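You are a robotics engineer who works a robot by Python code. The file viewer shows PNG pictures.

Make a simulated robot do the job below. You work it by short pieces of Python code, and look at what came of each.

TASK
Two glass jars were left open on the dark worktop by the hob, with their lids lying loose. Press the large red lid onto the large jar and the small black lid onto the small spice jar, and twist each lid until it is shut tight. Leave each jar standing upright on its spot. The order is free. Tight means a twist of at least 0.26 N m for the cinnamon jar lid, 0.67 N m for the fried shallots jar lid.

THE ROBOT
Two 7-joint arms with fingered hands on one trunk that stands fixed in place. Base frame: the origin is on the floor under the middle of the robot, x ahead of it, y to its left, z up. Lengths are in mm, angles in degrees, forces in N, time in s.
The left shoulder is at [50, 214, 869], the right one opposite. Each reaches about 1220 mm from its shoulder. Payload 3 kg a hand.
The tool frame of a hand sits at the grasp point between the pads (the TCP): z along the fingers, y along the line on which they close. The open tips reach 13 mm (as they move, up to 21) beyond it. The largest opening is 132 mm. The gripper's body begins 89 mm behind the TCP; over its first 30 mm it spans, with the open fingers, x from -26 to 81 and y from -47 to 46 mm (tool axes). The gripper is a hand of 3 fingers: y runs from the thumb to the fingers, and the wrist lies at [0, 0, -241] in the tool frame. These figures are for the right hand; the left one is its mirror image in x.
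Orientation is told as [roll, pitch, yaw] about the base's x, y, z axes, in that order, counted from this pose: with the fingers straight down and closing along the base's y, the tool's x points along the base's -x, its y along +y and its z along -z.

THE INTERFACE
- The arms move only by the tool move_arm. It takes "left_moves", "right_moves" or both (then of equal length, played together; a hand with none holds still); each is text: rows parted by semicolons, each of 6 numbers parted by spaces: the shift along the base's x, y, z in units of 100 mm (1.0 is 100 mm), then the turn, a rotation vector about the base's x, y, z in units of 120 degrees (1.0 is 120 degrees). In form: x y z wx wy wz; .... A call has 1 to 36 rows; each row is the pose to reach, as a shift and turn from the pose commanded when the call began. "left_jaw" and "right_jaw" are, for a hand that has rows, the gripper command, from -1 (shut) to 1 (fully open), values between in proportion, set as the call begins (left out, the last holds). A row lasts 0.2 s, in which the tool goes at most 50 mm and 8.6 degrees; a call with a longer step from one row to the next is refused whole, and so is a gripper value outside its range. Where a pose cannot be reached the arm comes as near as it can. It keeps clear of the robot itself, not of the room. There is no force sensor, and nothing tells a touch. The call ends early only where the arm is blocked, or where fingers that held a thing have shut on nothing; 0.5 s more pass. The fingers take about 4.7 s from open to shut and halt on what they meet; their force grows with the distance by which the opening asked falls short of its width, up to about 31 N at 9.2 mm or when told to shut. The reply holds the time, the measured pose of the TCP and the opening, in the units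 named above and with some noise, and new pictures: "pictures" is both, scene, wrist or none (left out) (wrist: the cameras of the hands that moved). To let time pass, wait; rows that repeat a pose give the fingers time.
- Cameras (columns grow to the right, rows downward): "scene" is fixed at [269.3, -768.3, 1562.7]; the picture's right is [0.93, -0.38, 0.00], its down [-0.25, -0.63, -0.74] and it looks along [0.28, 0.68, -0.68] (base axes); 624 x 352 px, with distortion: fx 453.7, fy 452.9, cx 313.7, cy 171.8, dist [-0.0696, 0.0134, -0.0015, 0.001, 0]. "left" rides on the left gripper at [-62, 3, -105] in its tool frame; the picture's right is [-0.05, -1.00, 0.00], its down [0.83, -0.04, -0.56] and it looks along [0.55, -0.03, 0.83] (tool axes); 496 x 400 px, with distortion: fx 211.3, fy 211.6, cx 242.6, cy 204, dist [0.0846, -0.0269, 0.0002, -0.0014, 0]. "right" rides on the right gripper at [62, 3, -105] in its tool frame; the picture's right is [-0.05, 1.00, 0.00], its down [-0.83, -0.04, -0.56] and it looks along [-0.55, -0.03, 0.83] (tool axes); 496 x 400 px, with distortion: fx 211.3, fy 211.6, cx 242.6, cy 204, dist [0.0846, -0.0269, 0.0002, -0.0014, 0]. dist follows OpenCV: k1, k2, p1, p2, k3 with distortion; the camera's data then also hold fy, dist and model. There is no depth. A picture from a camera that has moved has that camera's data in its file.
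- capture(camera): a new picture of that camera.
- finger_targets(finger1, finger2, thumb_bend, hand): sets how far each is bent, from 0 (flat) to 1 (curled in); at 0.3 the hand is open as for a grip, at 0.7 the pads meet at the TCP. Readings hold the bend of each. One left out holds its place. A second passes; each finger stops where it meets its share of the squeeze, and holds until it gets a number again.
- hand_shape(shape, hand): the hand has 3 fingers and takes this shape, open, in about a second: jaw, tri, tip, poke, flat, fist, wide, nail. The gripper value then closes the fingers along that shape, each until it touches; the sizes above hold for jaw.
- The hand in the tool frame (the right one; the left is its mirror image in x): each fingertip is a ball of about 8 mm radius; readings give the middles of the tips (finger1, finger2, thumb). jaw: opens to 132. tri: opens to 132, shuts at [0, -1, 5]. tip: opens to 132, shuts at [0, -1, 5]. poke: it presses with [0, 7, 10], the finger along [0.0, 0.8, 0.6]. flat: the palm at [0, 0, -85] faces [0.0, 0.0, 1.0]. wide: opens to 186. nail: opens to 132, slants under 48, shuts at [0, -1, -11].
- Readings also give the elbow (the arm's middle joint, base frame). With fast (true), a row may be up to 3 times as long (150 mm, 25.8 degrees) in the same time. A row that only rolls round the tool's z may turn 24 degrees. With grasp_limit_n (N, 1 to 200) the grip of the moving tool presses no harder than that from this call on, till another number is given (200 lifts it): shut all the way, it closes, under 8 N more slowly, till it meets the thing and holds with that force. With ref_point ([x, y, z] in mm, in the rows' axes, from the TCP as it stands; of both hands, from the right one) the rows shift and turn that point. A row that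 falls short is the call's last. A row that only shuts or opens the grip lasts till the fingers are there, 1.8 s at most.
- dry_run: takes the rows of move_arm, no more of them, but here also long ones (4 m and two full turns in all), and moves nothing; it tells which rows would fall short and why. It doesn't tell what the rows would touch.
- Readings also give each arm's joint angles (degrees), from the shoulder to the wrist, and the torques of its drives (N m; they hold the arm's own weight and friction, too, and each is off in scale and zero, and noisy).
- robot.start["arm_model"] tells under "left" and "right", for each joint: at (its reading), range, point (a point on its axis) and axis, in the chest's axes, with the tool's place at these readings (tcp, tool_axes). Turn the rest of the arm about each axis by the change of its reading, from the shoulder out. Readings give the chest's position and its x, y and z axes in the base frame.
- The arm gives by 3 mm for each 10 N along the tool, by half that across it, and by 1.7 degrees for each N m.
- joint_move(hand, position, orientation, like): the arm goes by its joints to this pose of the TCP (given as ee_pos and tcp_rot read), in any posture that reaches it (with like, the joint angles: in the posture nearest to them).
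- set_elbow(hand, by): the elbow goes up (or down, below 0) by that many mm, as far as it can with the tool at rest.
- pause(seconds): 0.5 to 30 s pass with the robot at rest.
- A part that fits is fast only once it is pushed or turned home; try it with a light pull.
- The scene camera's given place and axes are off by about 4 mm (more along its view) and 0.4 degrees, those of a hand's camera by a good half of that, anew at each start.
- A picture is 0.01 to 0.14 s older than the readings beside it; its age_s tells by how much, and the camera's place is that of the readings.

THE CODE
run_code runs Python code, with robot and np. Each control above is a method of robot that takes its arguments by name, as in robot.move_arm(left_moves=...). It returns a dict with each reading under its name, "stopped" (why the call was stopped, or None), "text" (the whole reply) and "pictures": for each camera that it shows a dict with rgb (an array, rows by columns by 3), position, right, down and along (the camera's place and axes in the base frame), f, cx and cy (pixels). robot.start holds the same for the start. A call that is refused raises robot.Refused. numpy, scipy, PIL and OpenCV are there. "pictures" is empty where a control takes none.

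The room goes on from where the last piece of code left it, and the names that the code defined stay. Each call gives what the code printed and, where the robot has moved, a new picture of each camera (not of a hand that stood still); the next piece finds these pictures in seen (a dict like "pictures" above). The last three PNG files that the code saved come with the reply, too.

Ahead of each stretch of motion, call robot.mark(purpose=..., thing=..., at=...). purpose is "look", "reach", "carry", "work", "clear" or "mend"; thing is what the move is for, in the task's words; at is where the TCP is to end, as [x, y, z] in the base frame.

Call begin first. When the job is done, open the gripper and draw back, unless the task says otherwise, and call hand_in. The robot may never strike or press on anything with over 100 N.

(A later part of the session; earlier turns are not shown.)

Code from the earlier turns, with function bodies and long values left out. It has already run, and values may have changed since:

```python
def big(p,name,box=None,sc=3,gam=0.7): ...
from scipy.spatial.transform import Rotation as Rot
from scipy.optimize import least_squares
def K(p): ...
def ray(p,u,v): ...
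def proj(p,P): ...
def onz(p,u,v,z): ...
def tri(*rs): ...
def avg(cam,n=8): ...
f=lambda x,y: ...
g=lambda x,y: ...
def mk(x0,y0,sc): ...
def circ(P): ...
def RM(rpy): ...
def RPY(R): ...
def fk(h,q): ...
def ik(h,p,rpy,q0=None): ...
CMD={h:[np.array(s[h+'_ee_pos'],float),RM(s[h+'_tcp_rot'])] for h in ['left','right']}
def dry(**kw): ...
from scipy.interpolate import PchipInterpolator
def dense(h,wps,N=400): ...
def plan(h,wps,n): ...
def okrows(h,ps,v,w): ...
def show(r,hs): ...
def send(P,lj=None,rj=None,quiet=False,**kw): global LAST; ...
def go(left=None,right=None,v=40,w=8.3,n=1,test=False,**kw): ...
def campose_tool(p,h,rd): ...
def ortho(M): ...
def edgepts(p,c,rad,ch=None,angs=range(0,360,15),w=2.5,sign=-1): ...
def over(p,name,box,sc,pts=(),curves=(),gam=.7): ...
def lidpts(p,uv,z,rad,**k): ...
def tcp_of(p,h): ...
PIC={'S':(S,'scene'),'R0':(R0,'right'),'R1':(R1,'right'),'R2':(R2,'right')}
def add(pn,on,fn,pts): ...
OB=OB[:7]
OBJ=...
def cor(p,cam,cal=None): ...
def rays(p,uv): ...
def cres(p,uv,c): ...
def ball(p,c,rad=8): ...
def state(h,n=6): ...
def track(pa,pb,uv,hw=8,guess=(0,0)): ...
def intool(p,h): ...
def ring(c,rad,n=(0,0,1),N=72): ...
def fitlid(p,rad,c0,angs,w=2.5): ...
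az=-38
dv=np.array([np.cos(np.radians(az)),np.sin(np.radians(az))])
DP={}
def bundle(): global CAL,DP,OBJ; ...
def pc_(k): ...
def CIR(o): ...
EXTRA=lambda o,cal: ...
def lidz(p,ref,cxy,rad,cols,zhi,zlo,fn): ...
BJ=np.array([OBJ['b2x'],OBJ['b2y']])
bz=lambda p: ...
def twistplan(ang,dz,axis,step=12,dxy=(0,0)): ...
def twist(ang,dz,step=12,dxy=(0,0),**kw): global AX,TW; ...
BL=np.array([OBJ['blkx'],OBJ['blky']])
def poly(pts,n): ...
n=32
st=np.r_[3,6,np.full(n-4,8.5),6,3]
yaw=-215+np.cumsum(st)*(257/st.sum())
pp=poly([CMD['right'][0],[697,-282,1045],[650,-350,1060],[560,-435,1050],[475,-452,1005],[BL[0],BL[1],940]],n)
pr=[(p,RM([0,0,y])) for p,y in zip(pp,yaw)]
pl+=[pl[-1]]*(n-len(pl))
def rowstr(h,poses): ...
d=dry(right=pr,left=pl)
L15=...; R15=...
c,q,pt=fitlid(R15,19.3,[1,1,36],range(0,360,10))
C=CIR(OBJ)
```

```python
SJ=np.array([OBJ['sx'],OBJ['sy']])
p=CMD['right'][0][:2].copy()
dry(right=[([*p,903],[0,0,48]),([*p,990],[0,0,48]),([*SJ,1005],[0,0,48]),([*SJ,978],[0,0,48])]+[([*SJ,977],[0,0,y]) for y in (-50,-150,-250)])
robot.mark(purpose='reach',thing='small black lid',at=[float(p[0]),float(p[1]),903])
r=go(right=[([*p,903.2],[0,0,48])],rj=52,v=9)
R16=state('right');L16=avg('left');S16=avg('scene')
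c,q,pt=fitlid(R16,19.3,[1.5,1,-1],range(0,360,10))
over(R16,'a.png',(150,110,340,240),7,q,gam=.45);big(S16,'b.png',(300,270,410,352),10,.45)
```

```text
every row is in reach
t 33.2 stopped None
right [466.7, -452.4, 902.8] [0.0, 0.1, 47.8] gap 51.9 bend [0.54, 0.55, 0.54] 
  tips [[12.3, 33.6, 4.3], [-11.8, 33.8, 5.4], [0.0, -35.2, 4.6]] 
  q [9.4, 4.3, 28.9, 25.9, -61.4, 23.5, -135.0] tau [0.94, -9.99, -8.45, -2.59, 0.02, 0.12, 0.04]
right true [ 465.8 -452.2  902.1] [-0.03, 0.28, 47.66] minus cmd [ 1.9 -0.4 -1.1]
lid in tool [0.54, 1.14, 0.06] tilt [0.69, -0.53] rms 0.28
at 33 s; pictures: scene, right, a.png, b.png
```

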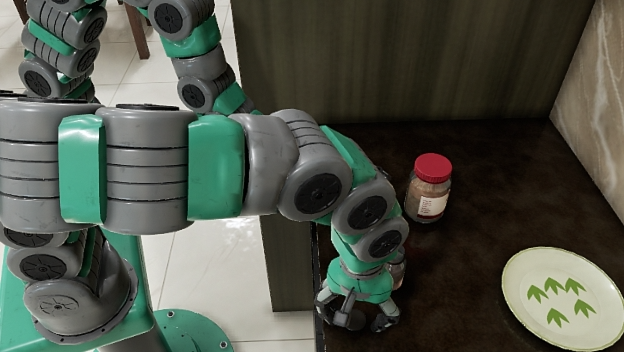

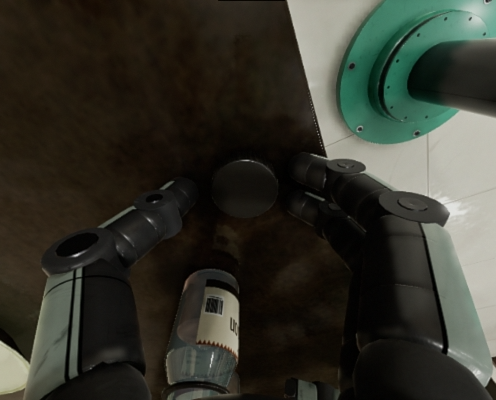

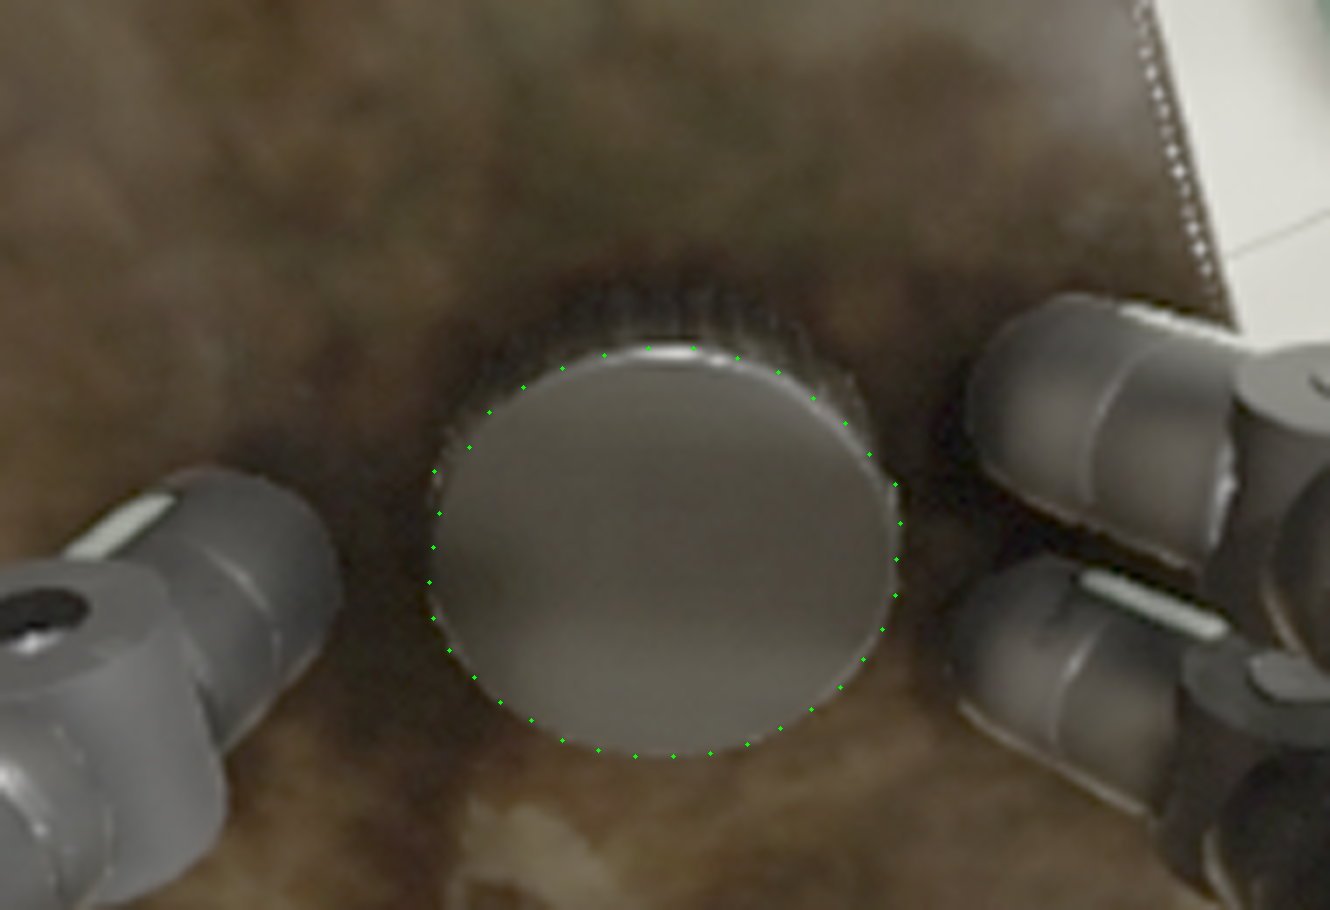

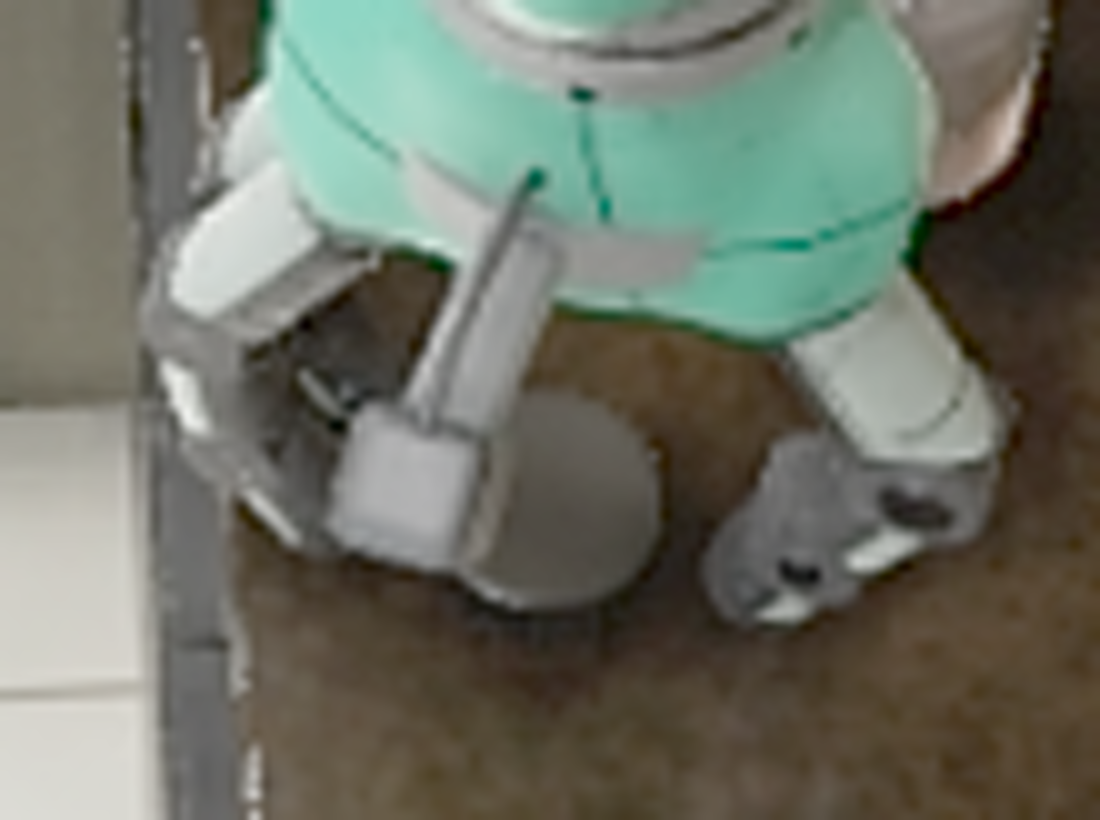

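```python
r=send({'right':[tuple(CMD['right'])]},rj=0,grasp_limit_n=20)
R17=state('right')
AN2=[a for a in range(0,360,6) if not(45<a<135 or 245<a<295)]
c,q,pt=fitlid(R17,19.3,[1,1,-.5],AN2)
over(R17,'a.png',(150,110,340,240),7,q,gam=.45)
az2=-52;dv2=np.array([np.cos(np.radians(az2)),np.sin(np.radians(az2))])
Rw=[([p[0]+1,p[1],960],[0,0,48]),([495,-435,1006],[0,0,48]),([*(SJ+[0,0.3]),1008],[0,0,48])]
Lw=[([535,-312,932],[0,-77,-50]),([*(SJ-55*dv2),924],[0,-79,az2])]
go(right=Rw,left=Lw,test=True,v=28)
```

```text
t 34.9 stopped None
right [466.5, -452.4, 902.8] [0.1, 0.1, 47.7] gap 31.6 bend [0.61, 0.6, 0.61] 
  tips [[11.8, 22.4, 5.4], [-12.0, 24.0, 4.7], [0.1, -24.4, 4.0]] 
  q [9.4, 4.3, 28.9, 25.9, -61.3, 23.5, -135.0] tau [0.13, -9.57, -8.41, -2.28, 0.07, 0.05, 0.02]
right true [ 465.6 -452.2  902.2] [-0.01, 0.29, 47.62] minus cmd [ 1.7 -0.4 -1. ]
lid in tool [1.2, 1.52, -3.08] tilt [3.05, 1.33] rms 0.22
rows 10
every row is in reach
at 35 s; pictures: scene, right, a.png
```

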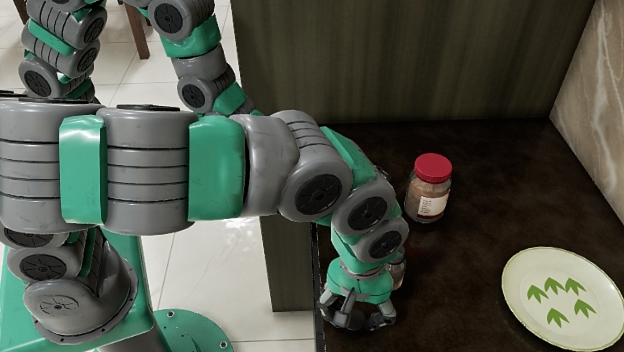

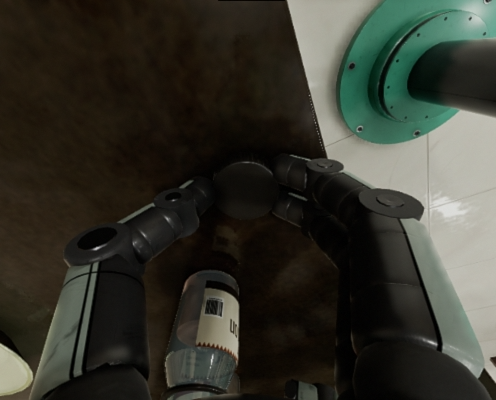

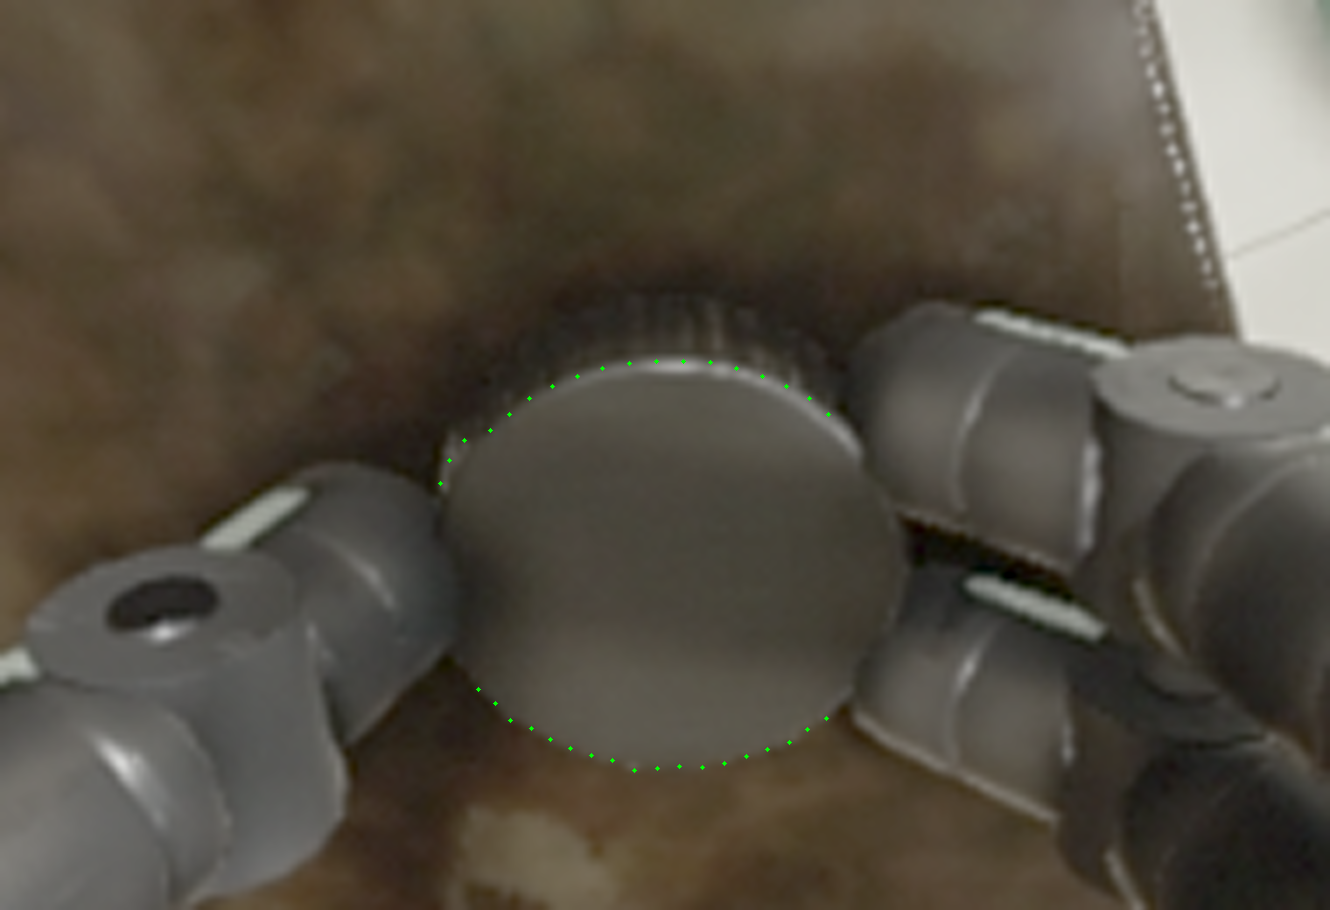

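```python
Rw=[([p[0]+1,p[1],960],[0,0,48]),([495,-435,1004],[0,0,48]),([*(SJ+[-0.3,0.2]),997],[0,0,48])]
robot.mark(purpose='carry',thing='small black lid',at=[float(SJ[0]),float(SJ[1]),997])
r=go(right=Rw,left=Lw,v=26,lj=72)
R18=state('right');L18=state('left');S18=avg('scene')
c,q,pt=fitlid(R18,19.3,[1,1.3,-1.5],AN2)
over(R18,'a.png',(150,80,340,240),7,q,gam=.45);big(L18,'b.png',(130,0,370,230),5,.55);big(S18,'c.png',(345,205,435,300),10,.5)
```

```text
t 37.5 stopped None
left [521.6, -356.6, 921.9] [0.1, -78.9, -52.0] gap 70.5 bend [0.48, 0.48, 0.48] 
  tips [[-11.6, 44.0, 4.4], [11.9, 43.7, 5.5], [0.2, -45.1, 4.3]] 
  q [-49.6, 12.9, 3.2, 33.7, -5.3, -24.0, 85.6] tau [0.42, -16.6, -0.47, -2.89, -0.37, -0.91, 0.11]
right [555.3, -401.3, 995.9] [0.0, 0.1, 47.9] gap 31.3 bend [0.61, 0.6, 0.61] 
  tips [[11.8, 22.4, 5.4], [-12.0, 24.0, 4.7], [0.5, -23.2, 2.1]] 
  q [-10.8, 5.2, 25.6, 18.5, -48.9, 28.3, -139.7] tau [1.16, -9.92, -11.48, -5.97, -0.07, 0.3, 0.03]
right true [ 558.1 -402.1  995.3] [-0.03, 0.13, 48.06] minus cmd [ 2.3 -1.8 -1.7]
left true [ 524.  -355.4  923.6] [-0.33, -78.98, -51.45] minus cmd [ 1.8  1.8 -0.4]
lid in tool [2.09, 2.46, -5.17] tilt [3.94, 1.34] rms 0.51
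at 38 s; pictures: scene, right, left, a.png, b.png, c.png
```

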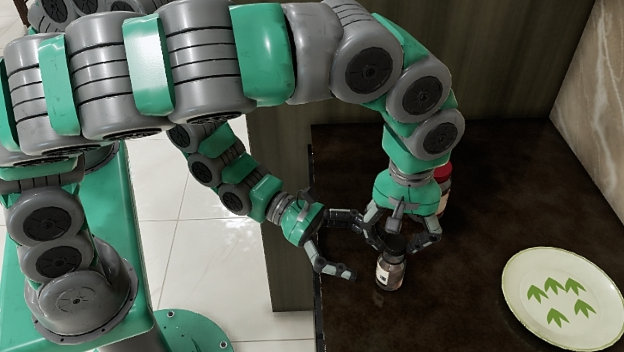

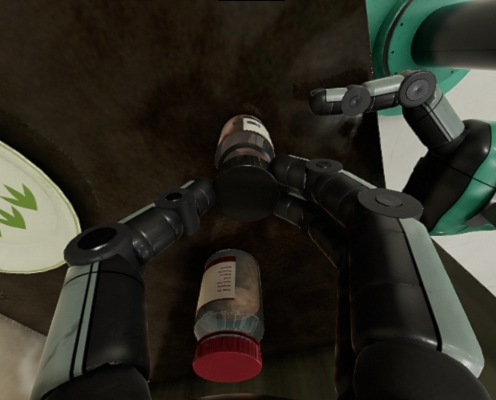

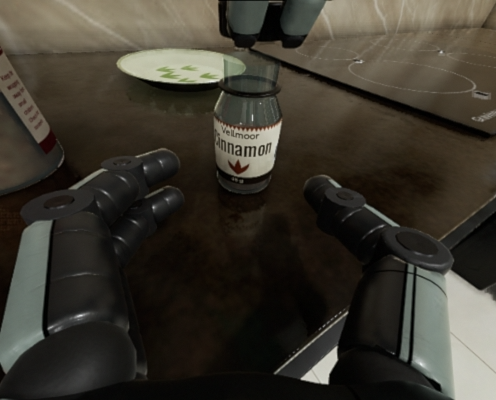

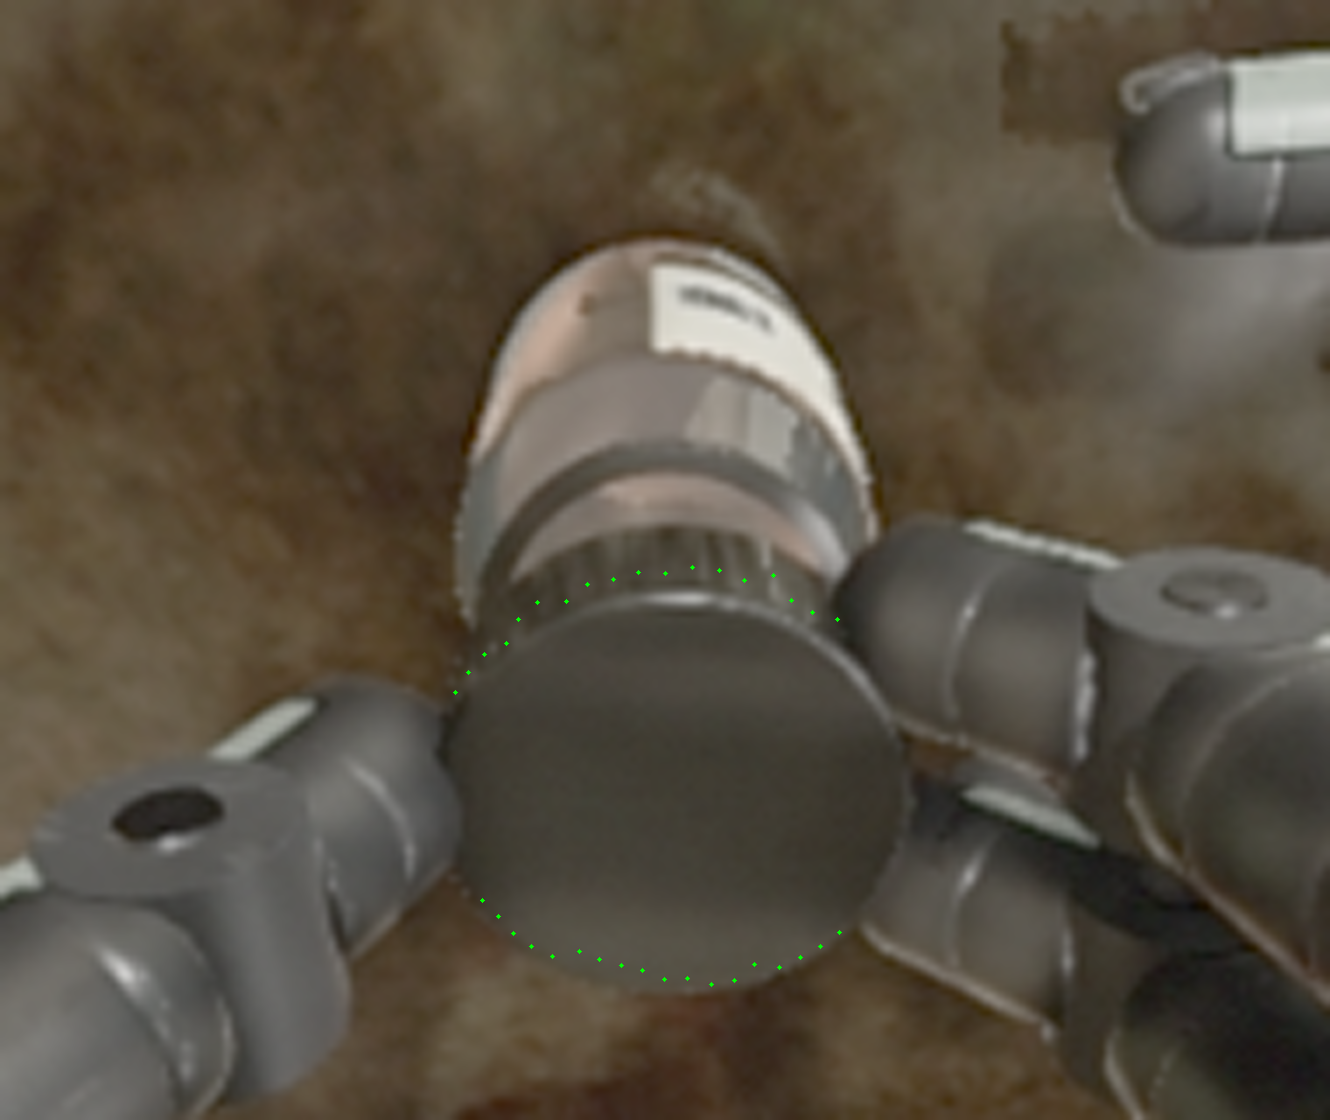

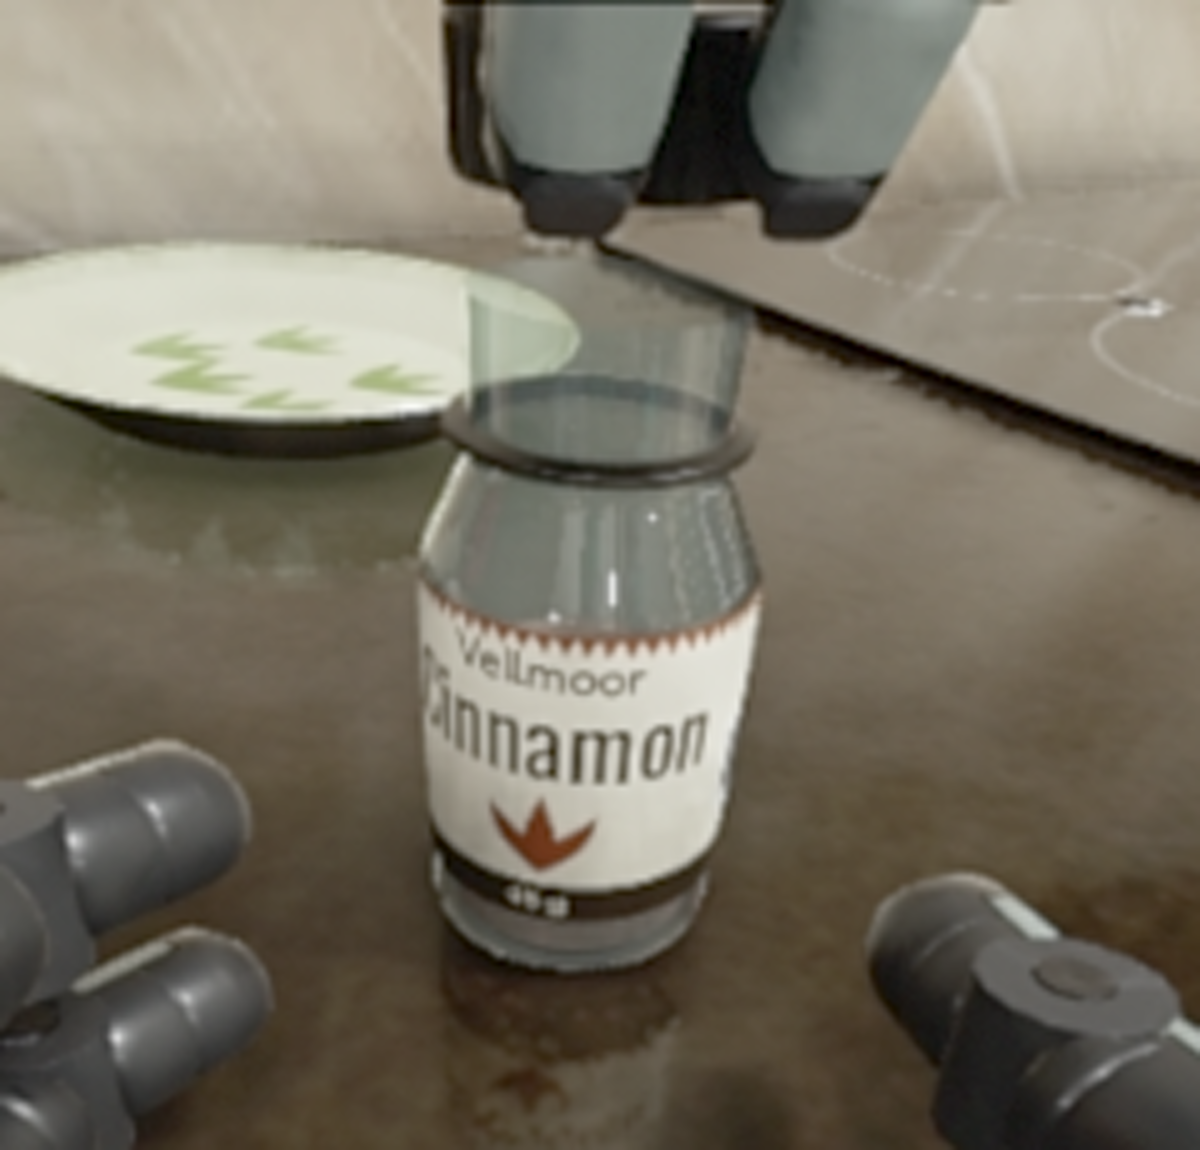

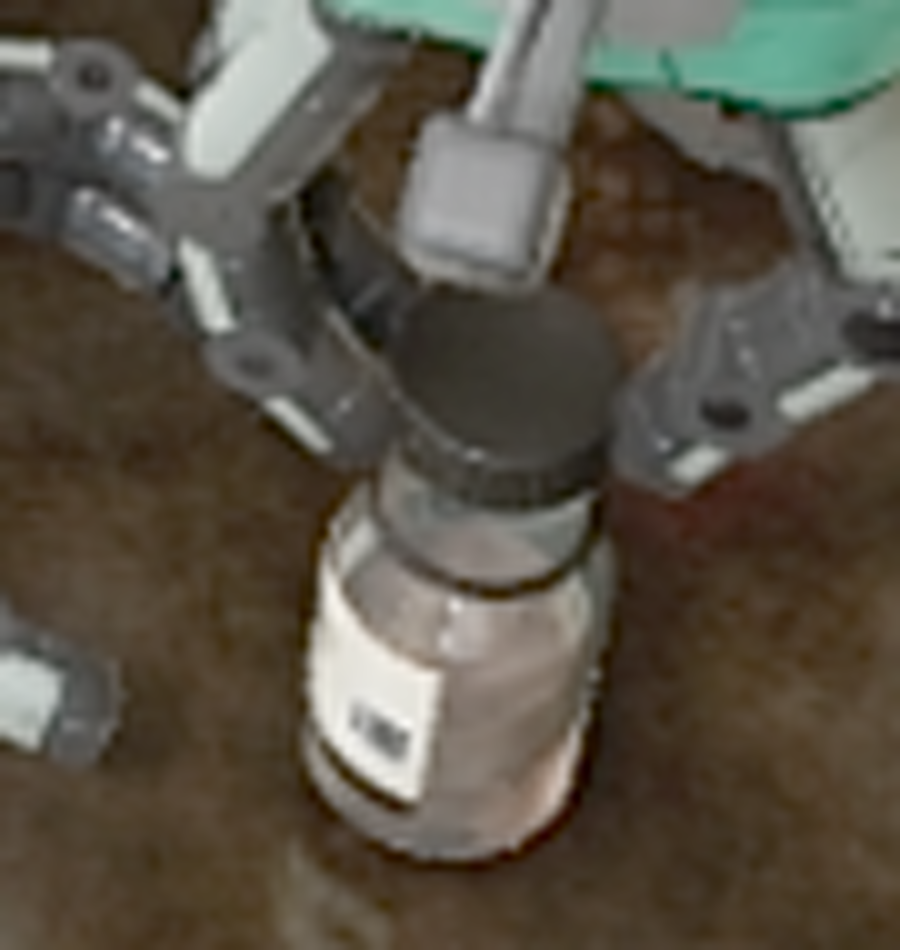

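```python
PIC.update(R18=(R18,'right'),L18=(L18,'left'),S18=(S18,'scene'))
ra=mk(150,80,7);sa=mk(345,205,10);la=mk(130,0,5)
add('R18','h3top',ra,[(447,752),(480,685),(540,632),(610,601),(680,592),(760,605),(830,645),(885,710),(908,790),(895,865),(850,930),(780,975),(690,995),(600,985),(520,945),(470,890)])
add('S18','h3top',sa,[(392,350),(410,310),(570,295),(610,335),(618,385),(595,440),(530,468),(470,455),(420,420)])
add('R18','h3bot',ra,[(515,580),(580,545),(670,527),(750,540),(815,575)])
add('L18','h3bot',la,[(453,168),(470,182),(500,190),(660,203),(740,200)])
add('L18','smallring',la,[(440,422),(757,447),(600,478),(520,462),(690,474),(590,380)])
add('L18','smalltop',la,[(460,281),(758,306),(600,251)])
add('L18','smallbase',la,[(440,915),(490,960),(570,973),(650,960),(695,920)])
add('R18','smallring',ra,[(480,595),(520,515),(590,458),(670,438),(750,452),(820,505)])
OBJ.update(h3x=556,h3y=-401,h3z=999)
CIR2=CIR
def CIR(o): return dict(CIR2(o),h3top=(o['h3x'],o['h3y'],o['h3z'],o['blkr']),h3bot=(o['h3x'],o['h3y'],o['h3z']-13,19.5))
bundle();C=CIR(OBJ)
def fit5(obs,x0,rt=19.2,rb=19.5):
    def rings(x):
        n=np.array([x[3],x[4],1]);n/=np.linalg.norm(n);return {'top':ring(x[:3],rt,n,720),'bot':ring(x[:3]-x[5]*n,rb,n,720)}
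    def e(x):
        Rg=rings(x);out=[]
        for p,k,uv in obs:
            u=proj(p,Rg[k]);t=np.roll(u,-1,0)-np.roll(u,1,0);t/=np.linalg.norm(t,axis=1)[:,None]
            i=np.argmin(((uv[:,None]-u[None])**2).sum(2),1);d=uv-u[i];out+=list(d[:,0]*t[i,1]-d[:,1]*t[i,0])
        return np.r_[out,(x[5]-13)*.3]
    r_=least_squares(e,np.r_[x0,0,0,13],loss='soft_l1',f_scale=.4)
    print(r_.x[:3],'tilt',np.degrees(r_.x[3:5]),'h',r_.x[5].round(1),'rms',r_.fun.std().round(2));return r_.x,rings(r_.x)
x5,Rg=fit5([(pc_(a),b[2:],uv) for a,b,uv in OB if b[:2]=='h3']+[(pc_('L18'),'top',np.array([la(730,14)]))],C['h3top'][:3])
over(L18,'b.png',(200,0,340,110),9,[],[proj(pc_('L18'),v) for v in Rg.values()]+[proj(pc_('L18'),ring(C[k][:3],C[k][3])) for k in ['smalltop','smallring']],gam=.5)
tp,tR=tcp_of(L18,'left');print('jar in left tool',tR.T@(np.array([OBJ['sx'],OBJ['sy'],914])-tp-DP['L18']), 'left true',tp+DP['L18'],CMD['left'][0])
```

```text
cost 130.05596795110162 635
{'scene': [2.38, -2.2, 1.22, -0.37, -0.27, 0.19], 'right': [0.6, -0.16, -0.05, -0.07, -0.13, 0.18], 'left': [0.43, 0.22, 0.12, 0.15, -0.1, -0.03]} {'R0': array([ 0.4, -0. ,  0.1]), 'R1': array([ 0. ,  0. , -0.2]), 'R2': array([-0.1,  0.1,  0.4]), 'L5': array([0.2, 0.3, 0. ]), 'R5': array([ 0.6,  0.7, -0.7]), 'R3': array([-0.4,  0.1, -0.9]), 'L8': array([0. , 0.5, 1.1]), 'R8': array([ 0.4, -0.9,  1.5]), 'R15': array([ 0.1,  0.5, -0.9]), 'L15': array([-0.2, -0.3, -0.1]), 'R18': array([-1.7, -1.1,  2.3]), 'L18': array([-0.3, -0.5, -1. ])}
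redx 564.9±0.8, redy -168.8±0.8, redz 902.8±1.5, redr 33.0±0.2, redr2 33.3±0.3, blkx 464.3±0.8, blky -451.9±0.9, blkz 902.7±1.4, blkr 19.2±0.1, zt 889.8±1.5, bx 700.3±0.9, by -281.7±0.9, bzr 995.7±1.3, brr 33.3±0.2, bzt 1009.2±1.3, brt 30.2±0.2, brb 39.3±0.5, sx 556.2±0.8, sy -400.5±0.8, szt 976.3±1.3, srt 17.0±0.2, szr 962.3±1.4, srr 19.2±0.2, srb 23.7±0.3, hx 698.7±1.0, hy -284.1±1.0, hz 1045.4±1.5, b2x 700.1±0.9, b2y -281.9±0.9, h2x 700.7±1.0, h2y -282.9±1.0, h2z 1026.7±1.6, h3x 556.1±0.9, h3y -400.8±0.9, h3z 999.0±1.3
[ 556.2 -400.6  998.4] tilt [0.5 0. ] h 12.5 rms 0.47
jar in left tool [-2.1 -2.1 55.8] left true [ 523.7 -355.8  922.6] [ 522.3 -357.2  924. ]
at 38 s; pictures: b.png
```

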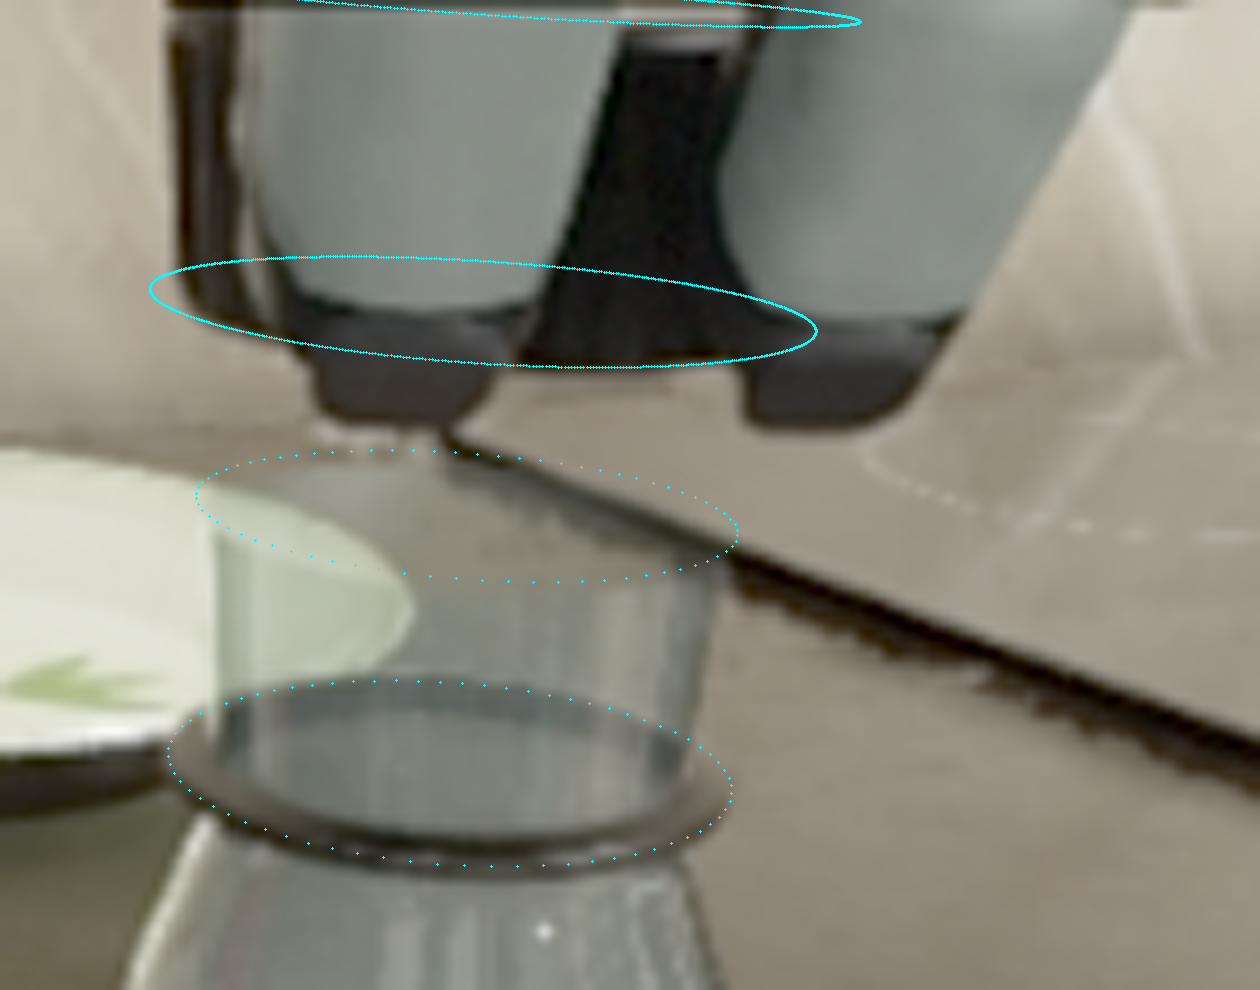

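```python
SJ=np.array([OBJ['sx'],OBJ['sy']]);ly=np.array([-dv2[1],dv2[0]])
Lg=([*(SJ-3.5*dv2-[1.3,1.3]+0.8*ly),920.5],[0,-79,az2])
robot.mark(purpose='reach',thing='small spice jar',at=[float(a) for a in Lg[0]])
r=go(left=[Lg],lj=62,v=18)
L19=state('left');R19=avg('right');S19=avg('scene')
lt=intool(L19,'left');Lc=cor(L19,'left')
over(L19,'a.png',(110,0,390,260),4,[],[proj(Lc,ring(C[k][:3],C[k][3])) for k in ['smalltop','smallring','smallbase']],gam=.5)
big(R19,'b.png',(150,60,380,240),5,.5)
```

```text
t 38.8 stopped None
left [553.8, -398.3, 920.0] [0.2, -79.0, -52.1] gap 62.1 bend [0.51, 0.51, 0.51] 
  tips [[-11.9, 39.0, 5.6], [11.2, 38.5, 5.4], [-0.5, -39.9, 3.3]] 
  q [-51.2, 14.6, 3.9, 30.4, -5.3, -21.4, 85.6] tau [-0.34, -18.08, -0.13, -3.05, -0.17, -0.91, 0.05]
left true [ 555.1 -398.3  920.5] [0.32, -79.03, -52.11] minus cmd [1.7 0.3 0. ]
at 39 s; pictures: scene, left, a.png, b.png
```

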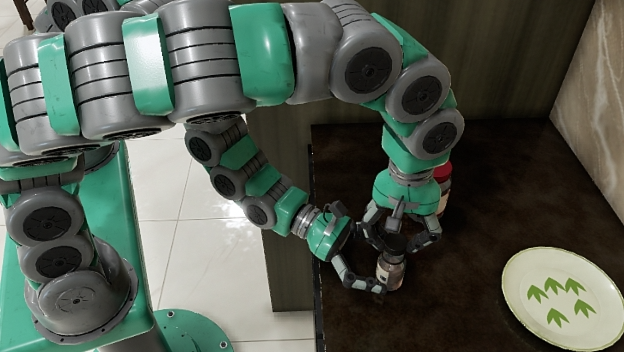

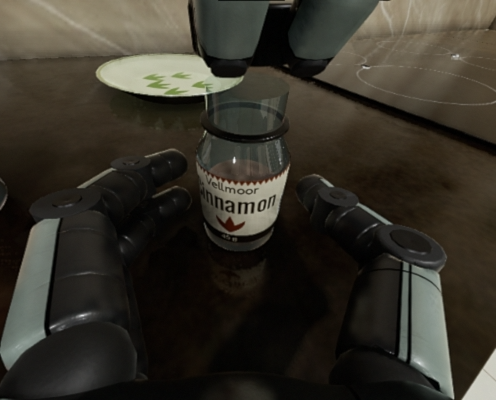

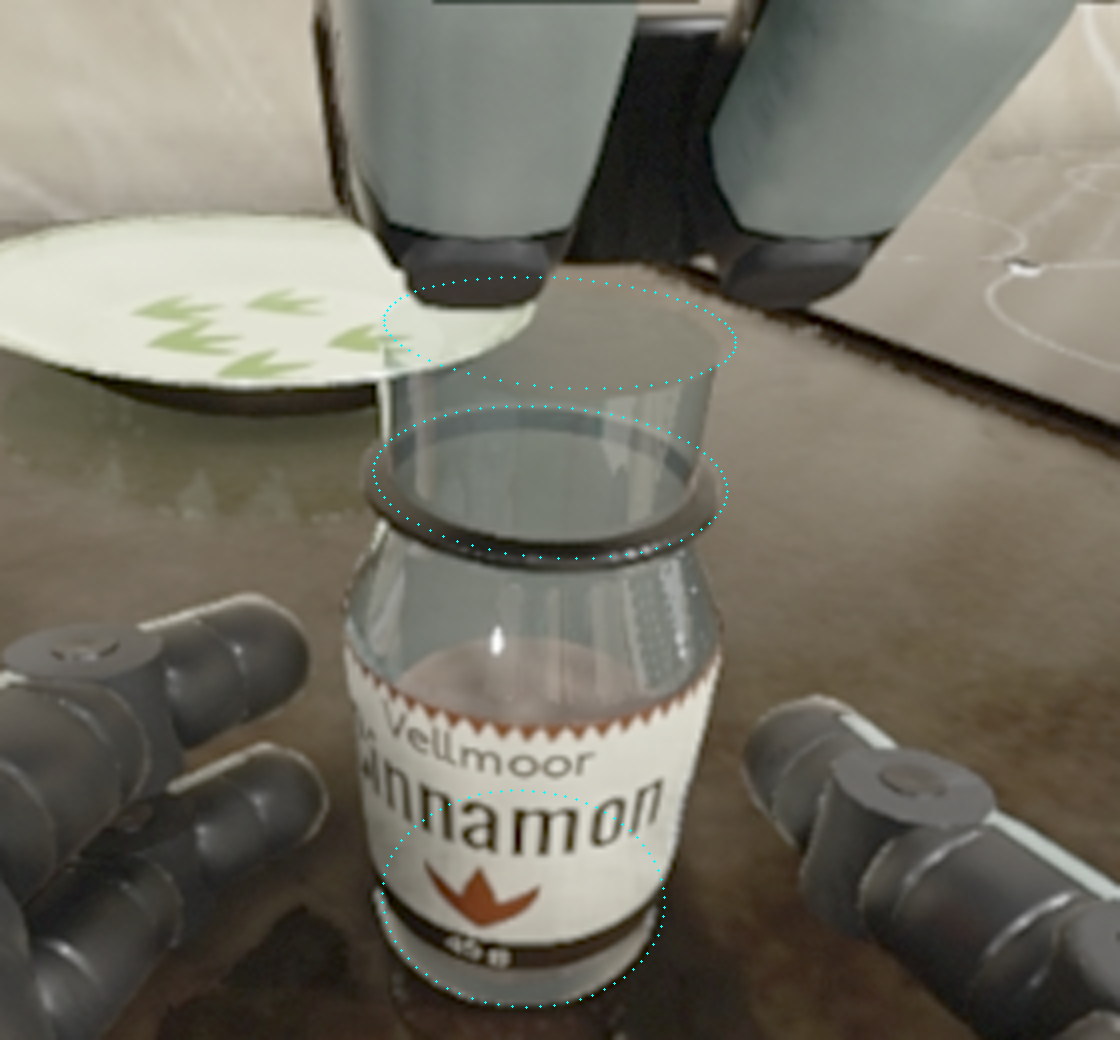

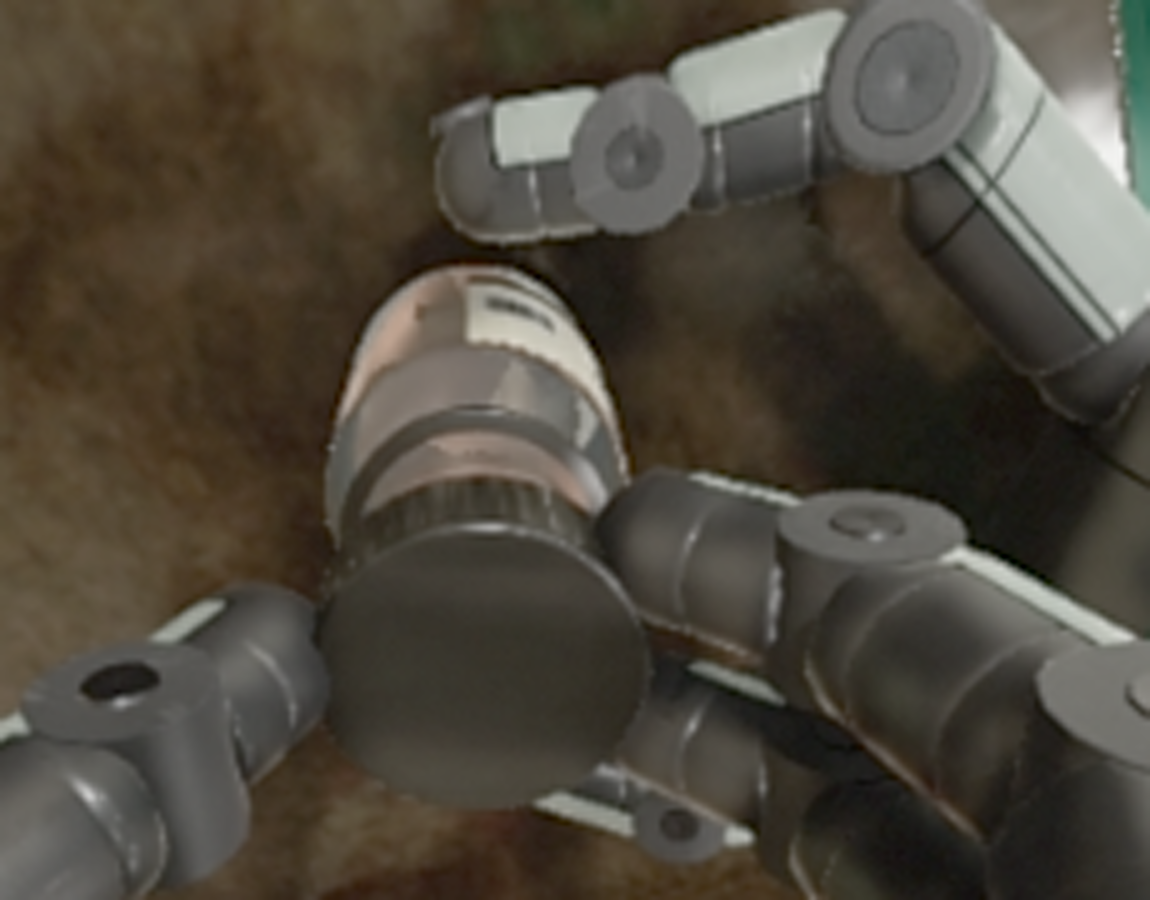

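```python
r=send({'left':[tuple(CMD['left'])]},lj=0,grasp_limit_n=28)
L20=state('left');R20=avg('right');S20=avg('scene')
with np.printoptions(precision=2):
    print('L',track(L19,L20,(240,205),10),track(L19,L20,(247,136),6),'S',track(S19,S20,(383,277),5),track(S19,S20,(394,263),4),'R',track(R19,R20,(250,123),6),track(R19,R20,(245,143),6),track(R19,R20,(247,165),7))
big(L20,'a.png',(170,0,340,160),7,.45);big(R20,'b.png',(200,105,295,230),9,.45)
```

```text
t 40.4 stopped None
left [553.8, -398.4, 920.4] [0.2, -79.0, -52.1] gap 39.5 bend [0.58, 0.58, 0.58] 
  tips [[-12.3, 28.0, 5.5], [11.9, 28.0, 4.8], [-0.2, -26.4, 3.8]] 
  q [-51.3, 14.6, 3.9, 30.4, -5.3, -21.4, 85.5] tau [0.45, -18.26, -0.03, -3.76, -0.08, -1.16, 0.06]
left true [ 555.1 -398.5  921. ] [0.35, -79.07, -52.13] minus cmd [1.8 0.1 0.5]
L [-0.49  1.98  1.04  1.  ] [-1.04  1.62  0.98  0.64] S [-0.38 -0.58  1.06  0.98] [-0.24 -0.07  1.    0.98] R [ 1.39 -0.51  1.    0.94] [ 0.73 -1.06  1.    1.  ] [-0.   -0.    0.97  0.99]
at 40 s; pictures: scene, left, a.png, b.png
```

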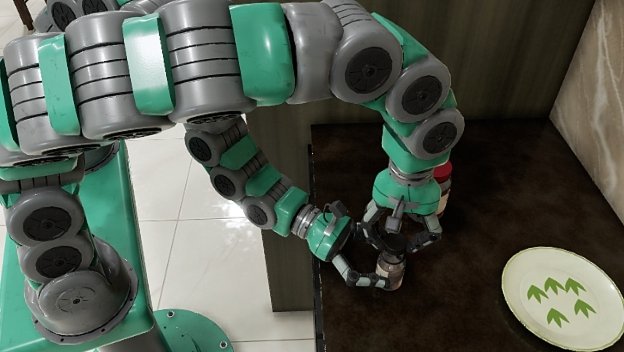

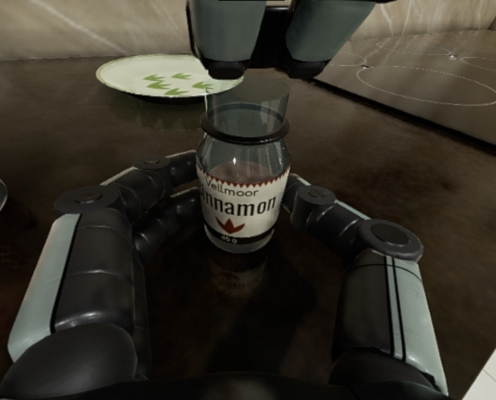

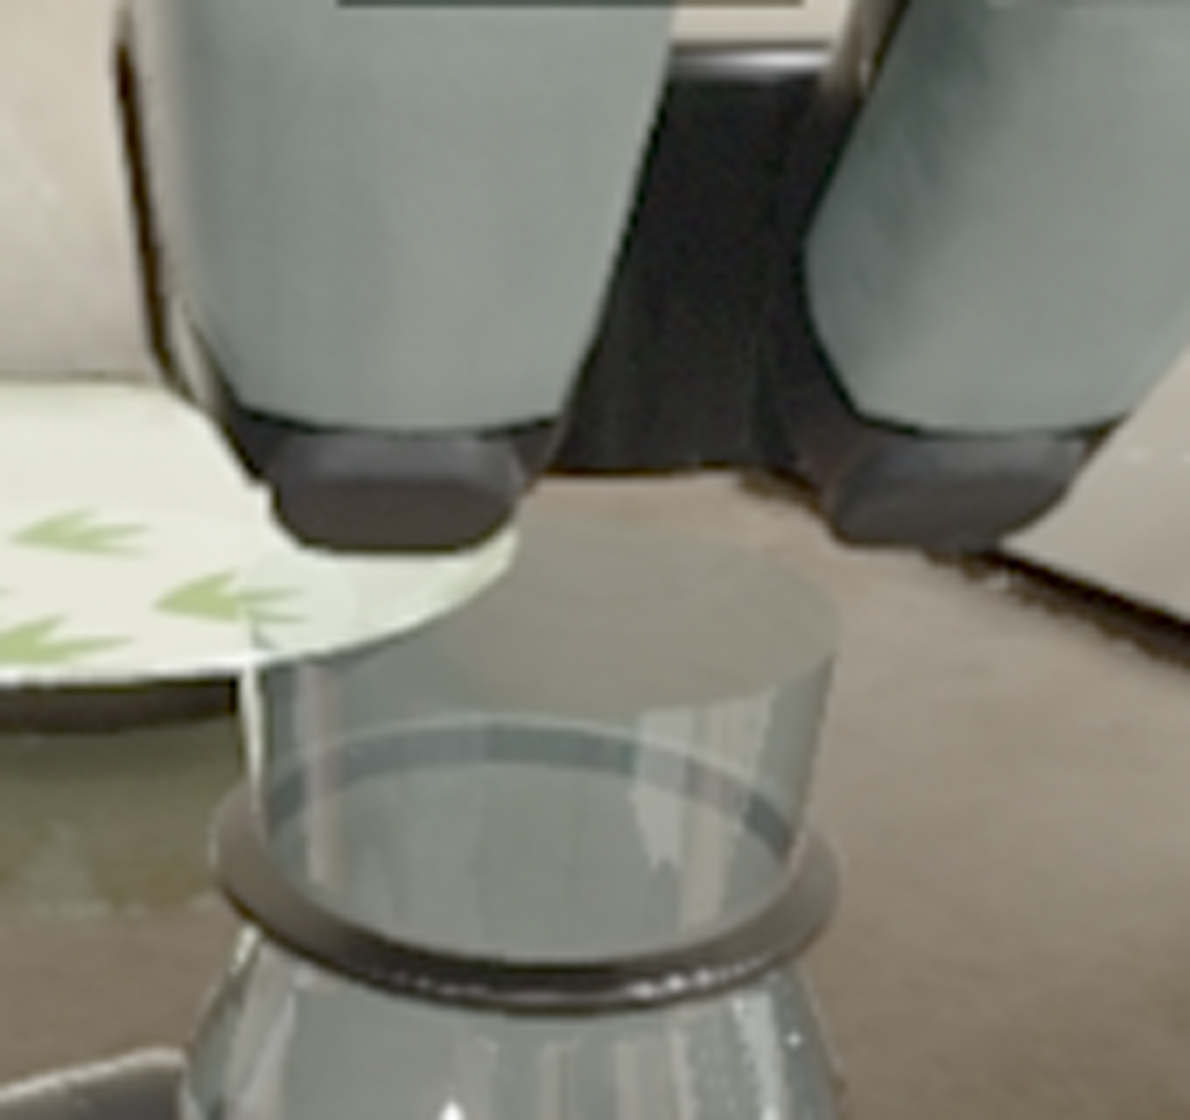

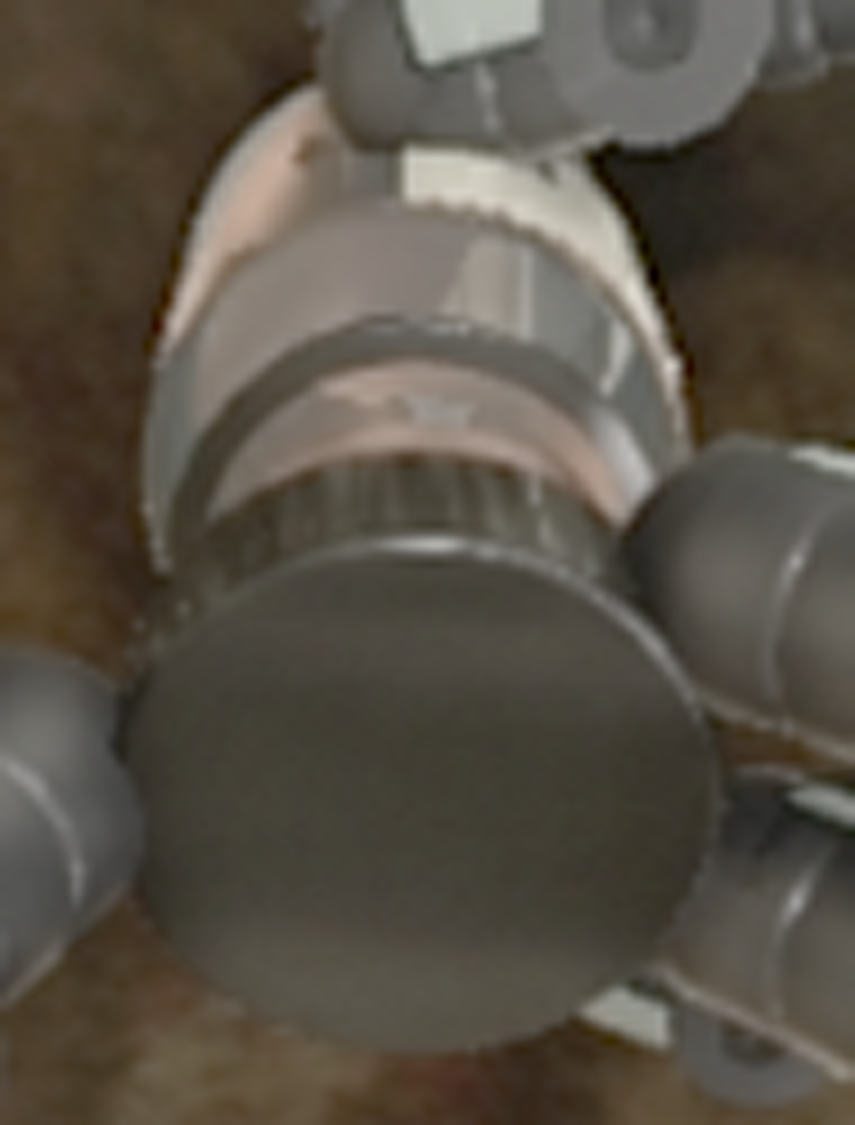

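```python
REF2=cor(L20,'left');la=mk(170,0,7)
azf=lambda q:np.arctan2(*ray(REF2,*q)[1][[1,0]])
for (a,b,rad) in [((241,605),(840,630),16.8),((210,845),(842,880),19.6)]:
    a1,a2=azf(la(*a)),azf(la(*b));ac=(a1+a2)/2;D=rad/np.sin((a1-a2)/2);print(np.degrees(ac),D,REF2['position'][:2]+D*np.array([np.cos(ac),np.sin(ac)]))
    print([round(float(D*np.sin(azf(la(*q))-ac)),2) for q in [(113,50),(130,200),(152,345)]])
Rc=cor(R20,'right');Rc['position']=pc_('R18')['position'];ra=mk(200,105,9)
P=np.array([onz(Rc,*ra(*q),962.5) for q in [(172,520),(215,425),(300,348),(410,315),(510,335),(590,385)]])
print(least_squares(lambda x:np.linalg.norm(P[:,:2]-x,axis=1)-19.6,SJ).x,x5)
```

```text
-52.98466947258017 94.05144422480782 [ 557.1 -400.2]
[20.38, 20.36, 20.07]
-52.98251275537629 93.05830502024723 [ 556.5 -399.4]
[20.16, 20.14, 19.86]
[ 555.5 -401.1] [ 556.2 -400.6  998.4    0.     0.    12.5]
at 40 s; pictures: none, as the robot has not moved
```

```python
SJ2=np.array([556.8,-399.8])
def sz(p,cols=(255,262,270),zhi=992,zlo=965.5): return lidz(p,REF2,SJ2,19.3,list(cols),zhi,zlo,lambda c:np.sqrt(c.mean(1)))
print(sz(L20))
p0=CMD['right'][0].copy()
robot.mark(purpose='work',thing='small black lid',at=[556,-400,980])
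r=go(right=[(p0+[-0.4,-0.1,-15.8],[0,0,48])],v=4.5)
L21=state('left');R21=state('right');print(sz(L21,zhi=978))
big(L21,'a.png',(170,20,340,180),7,.45)
```

```text
[985.33, 985.36, 985.52]
t 41.9 stopped None
right [556.1, -400.6, 981.7] [0.0, 0.1, 48.1] gap 31.3 bend [0.61, 0.6, 0.61] 
  tips [[11.8, 22.4, 5.4], [-12.0, 24.0, 4.7], [0.5, -23.2, 2.1]] 
  q [-9.8, 5.4, 25.8, 19.2, -49.4, 27.5, -138.8] tau [0.26, -9.6, -11.1, -4.14, 0.1, -0.28, 0.05]
left true [ 555.3 -398.3  921. ] [0.06, -79.07, -51.83] minus cmd [1.9 0.3 0.5]
right true [ 558.  -401.8  981.4] [-0.05, 0.02, 48.17] minus cmd [ 2.6 -1.4  0.2]
[970.24, 970.38, 970.48]
at 42 s; pictures: scene, right, a.png
```

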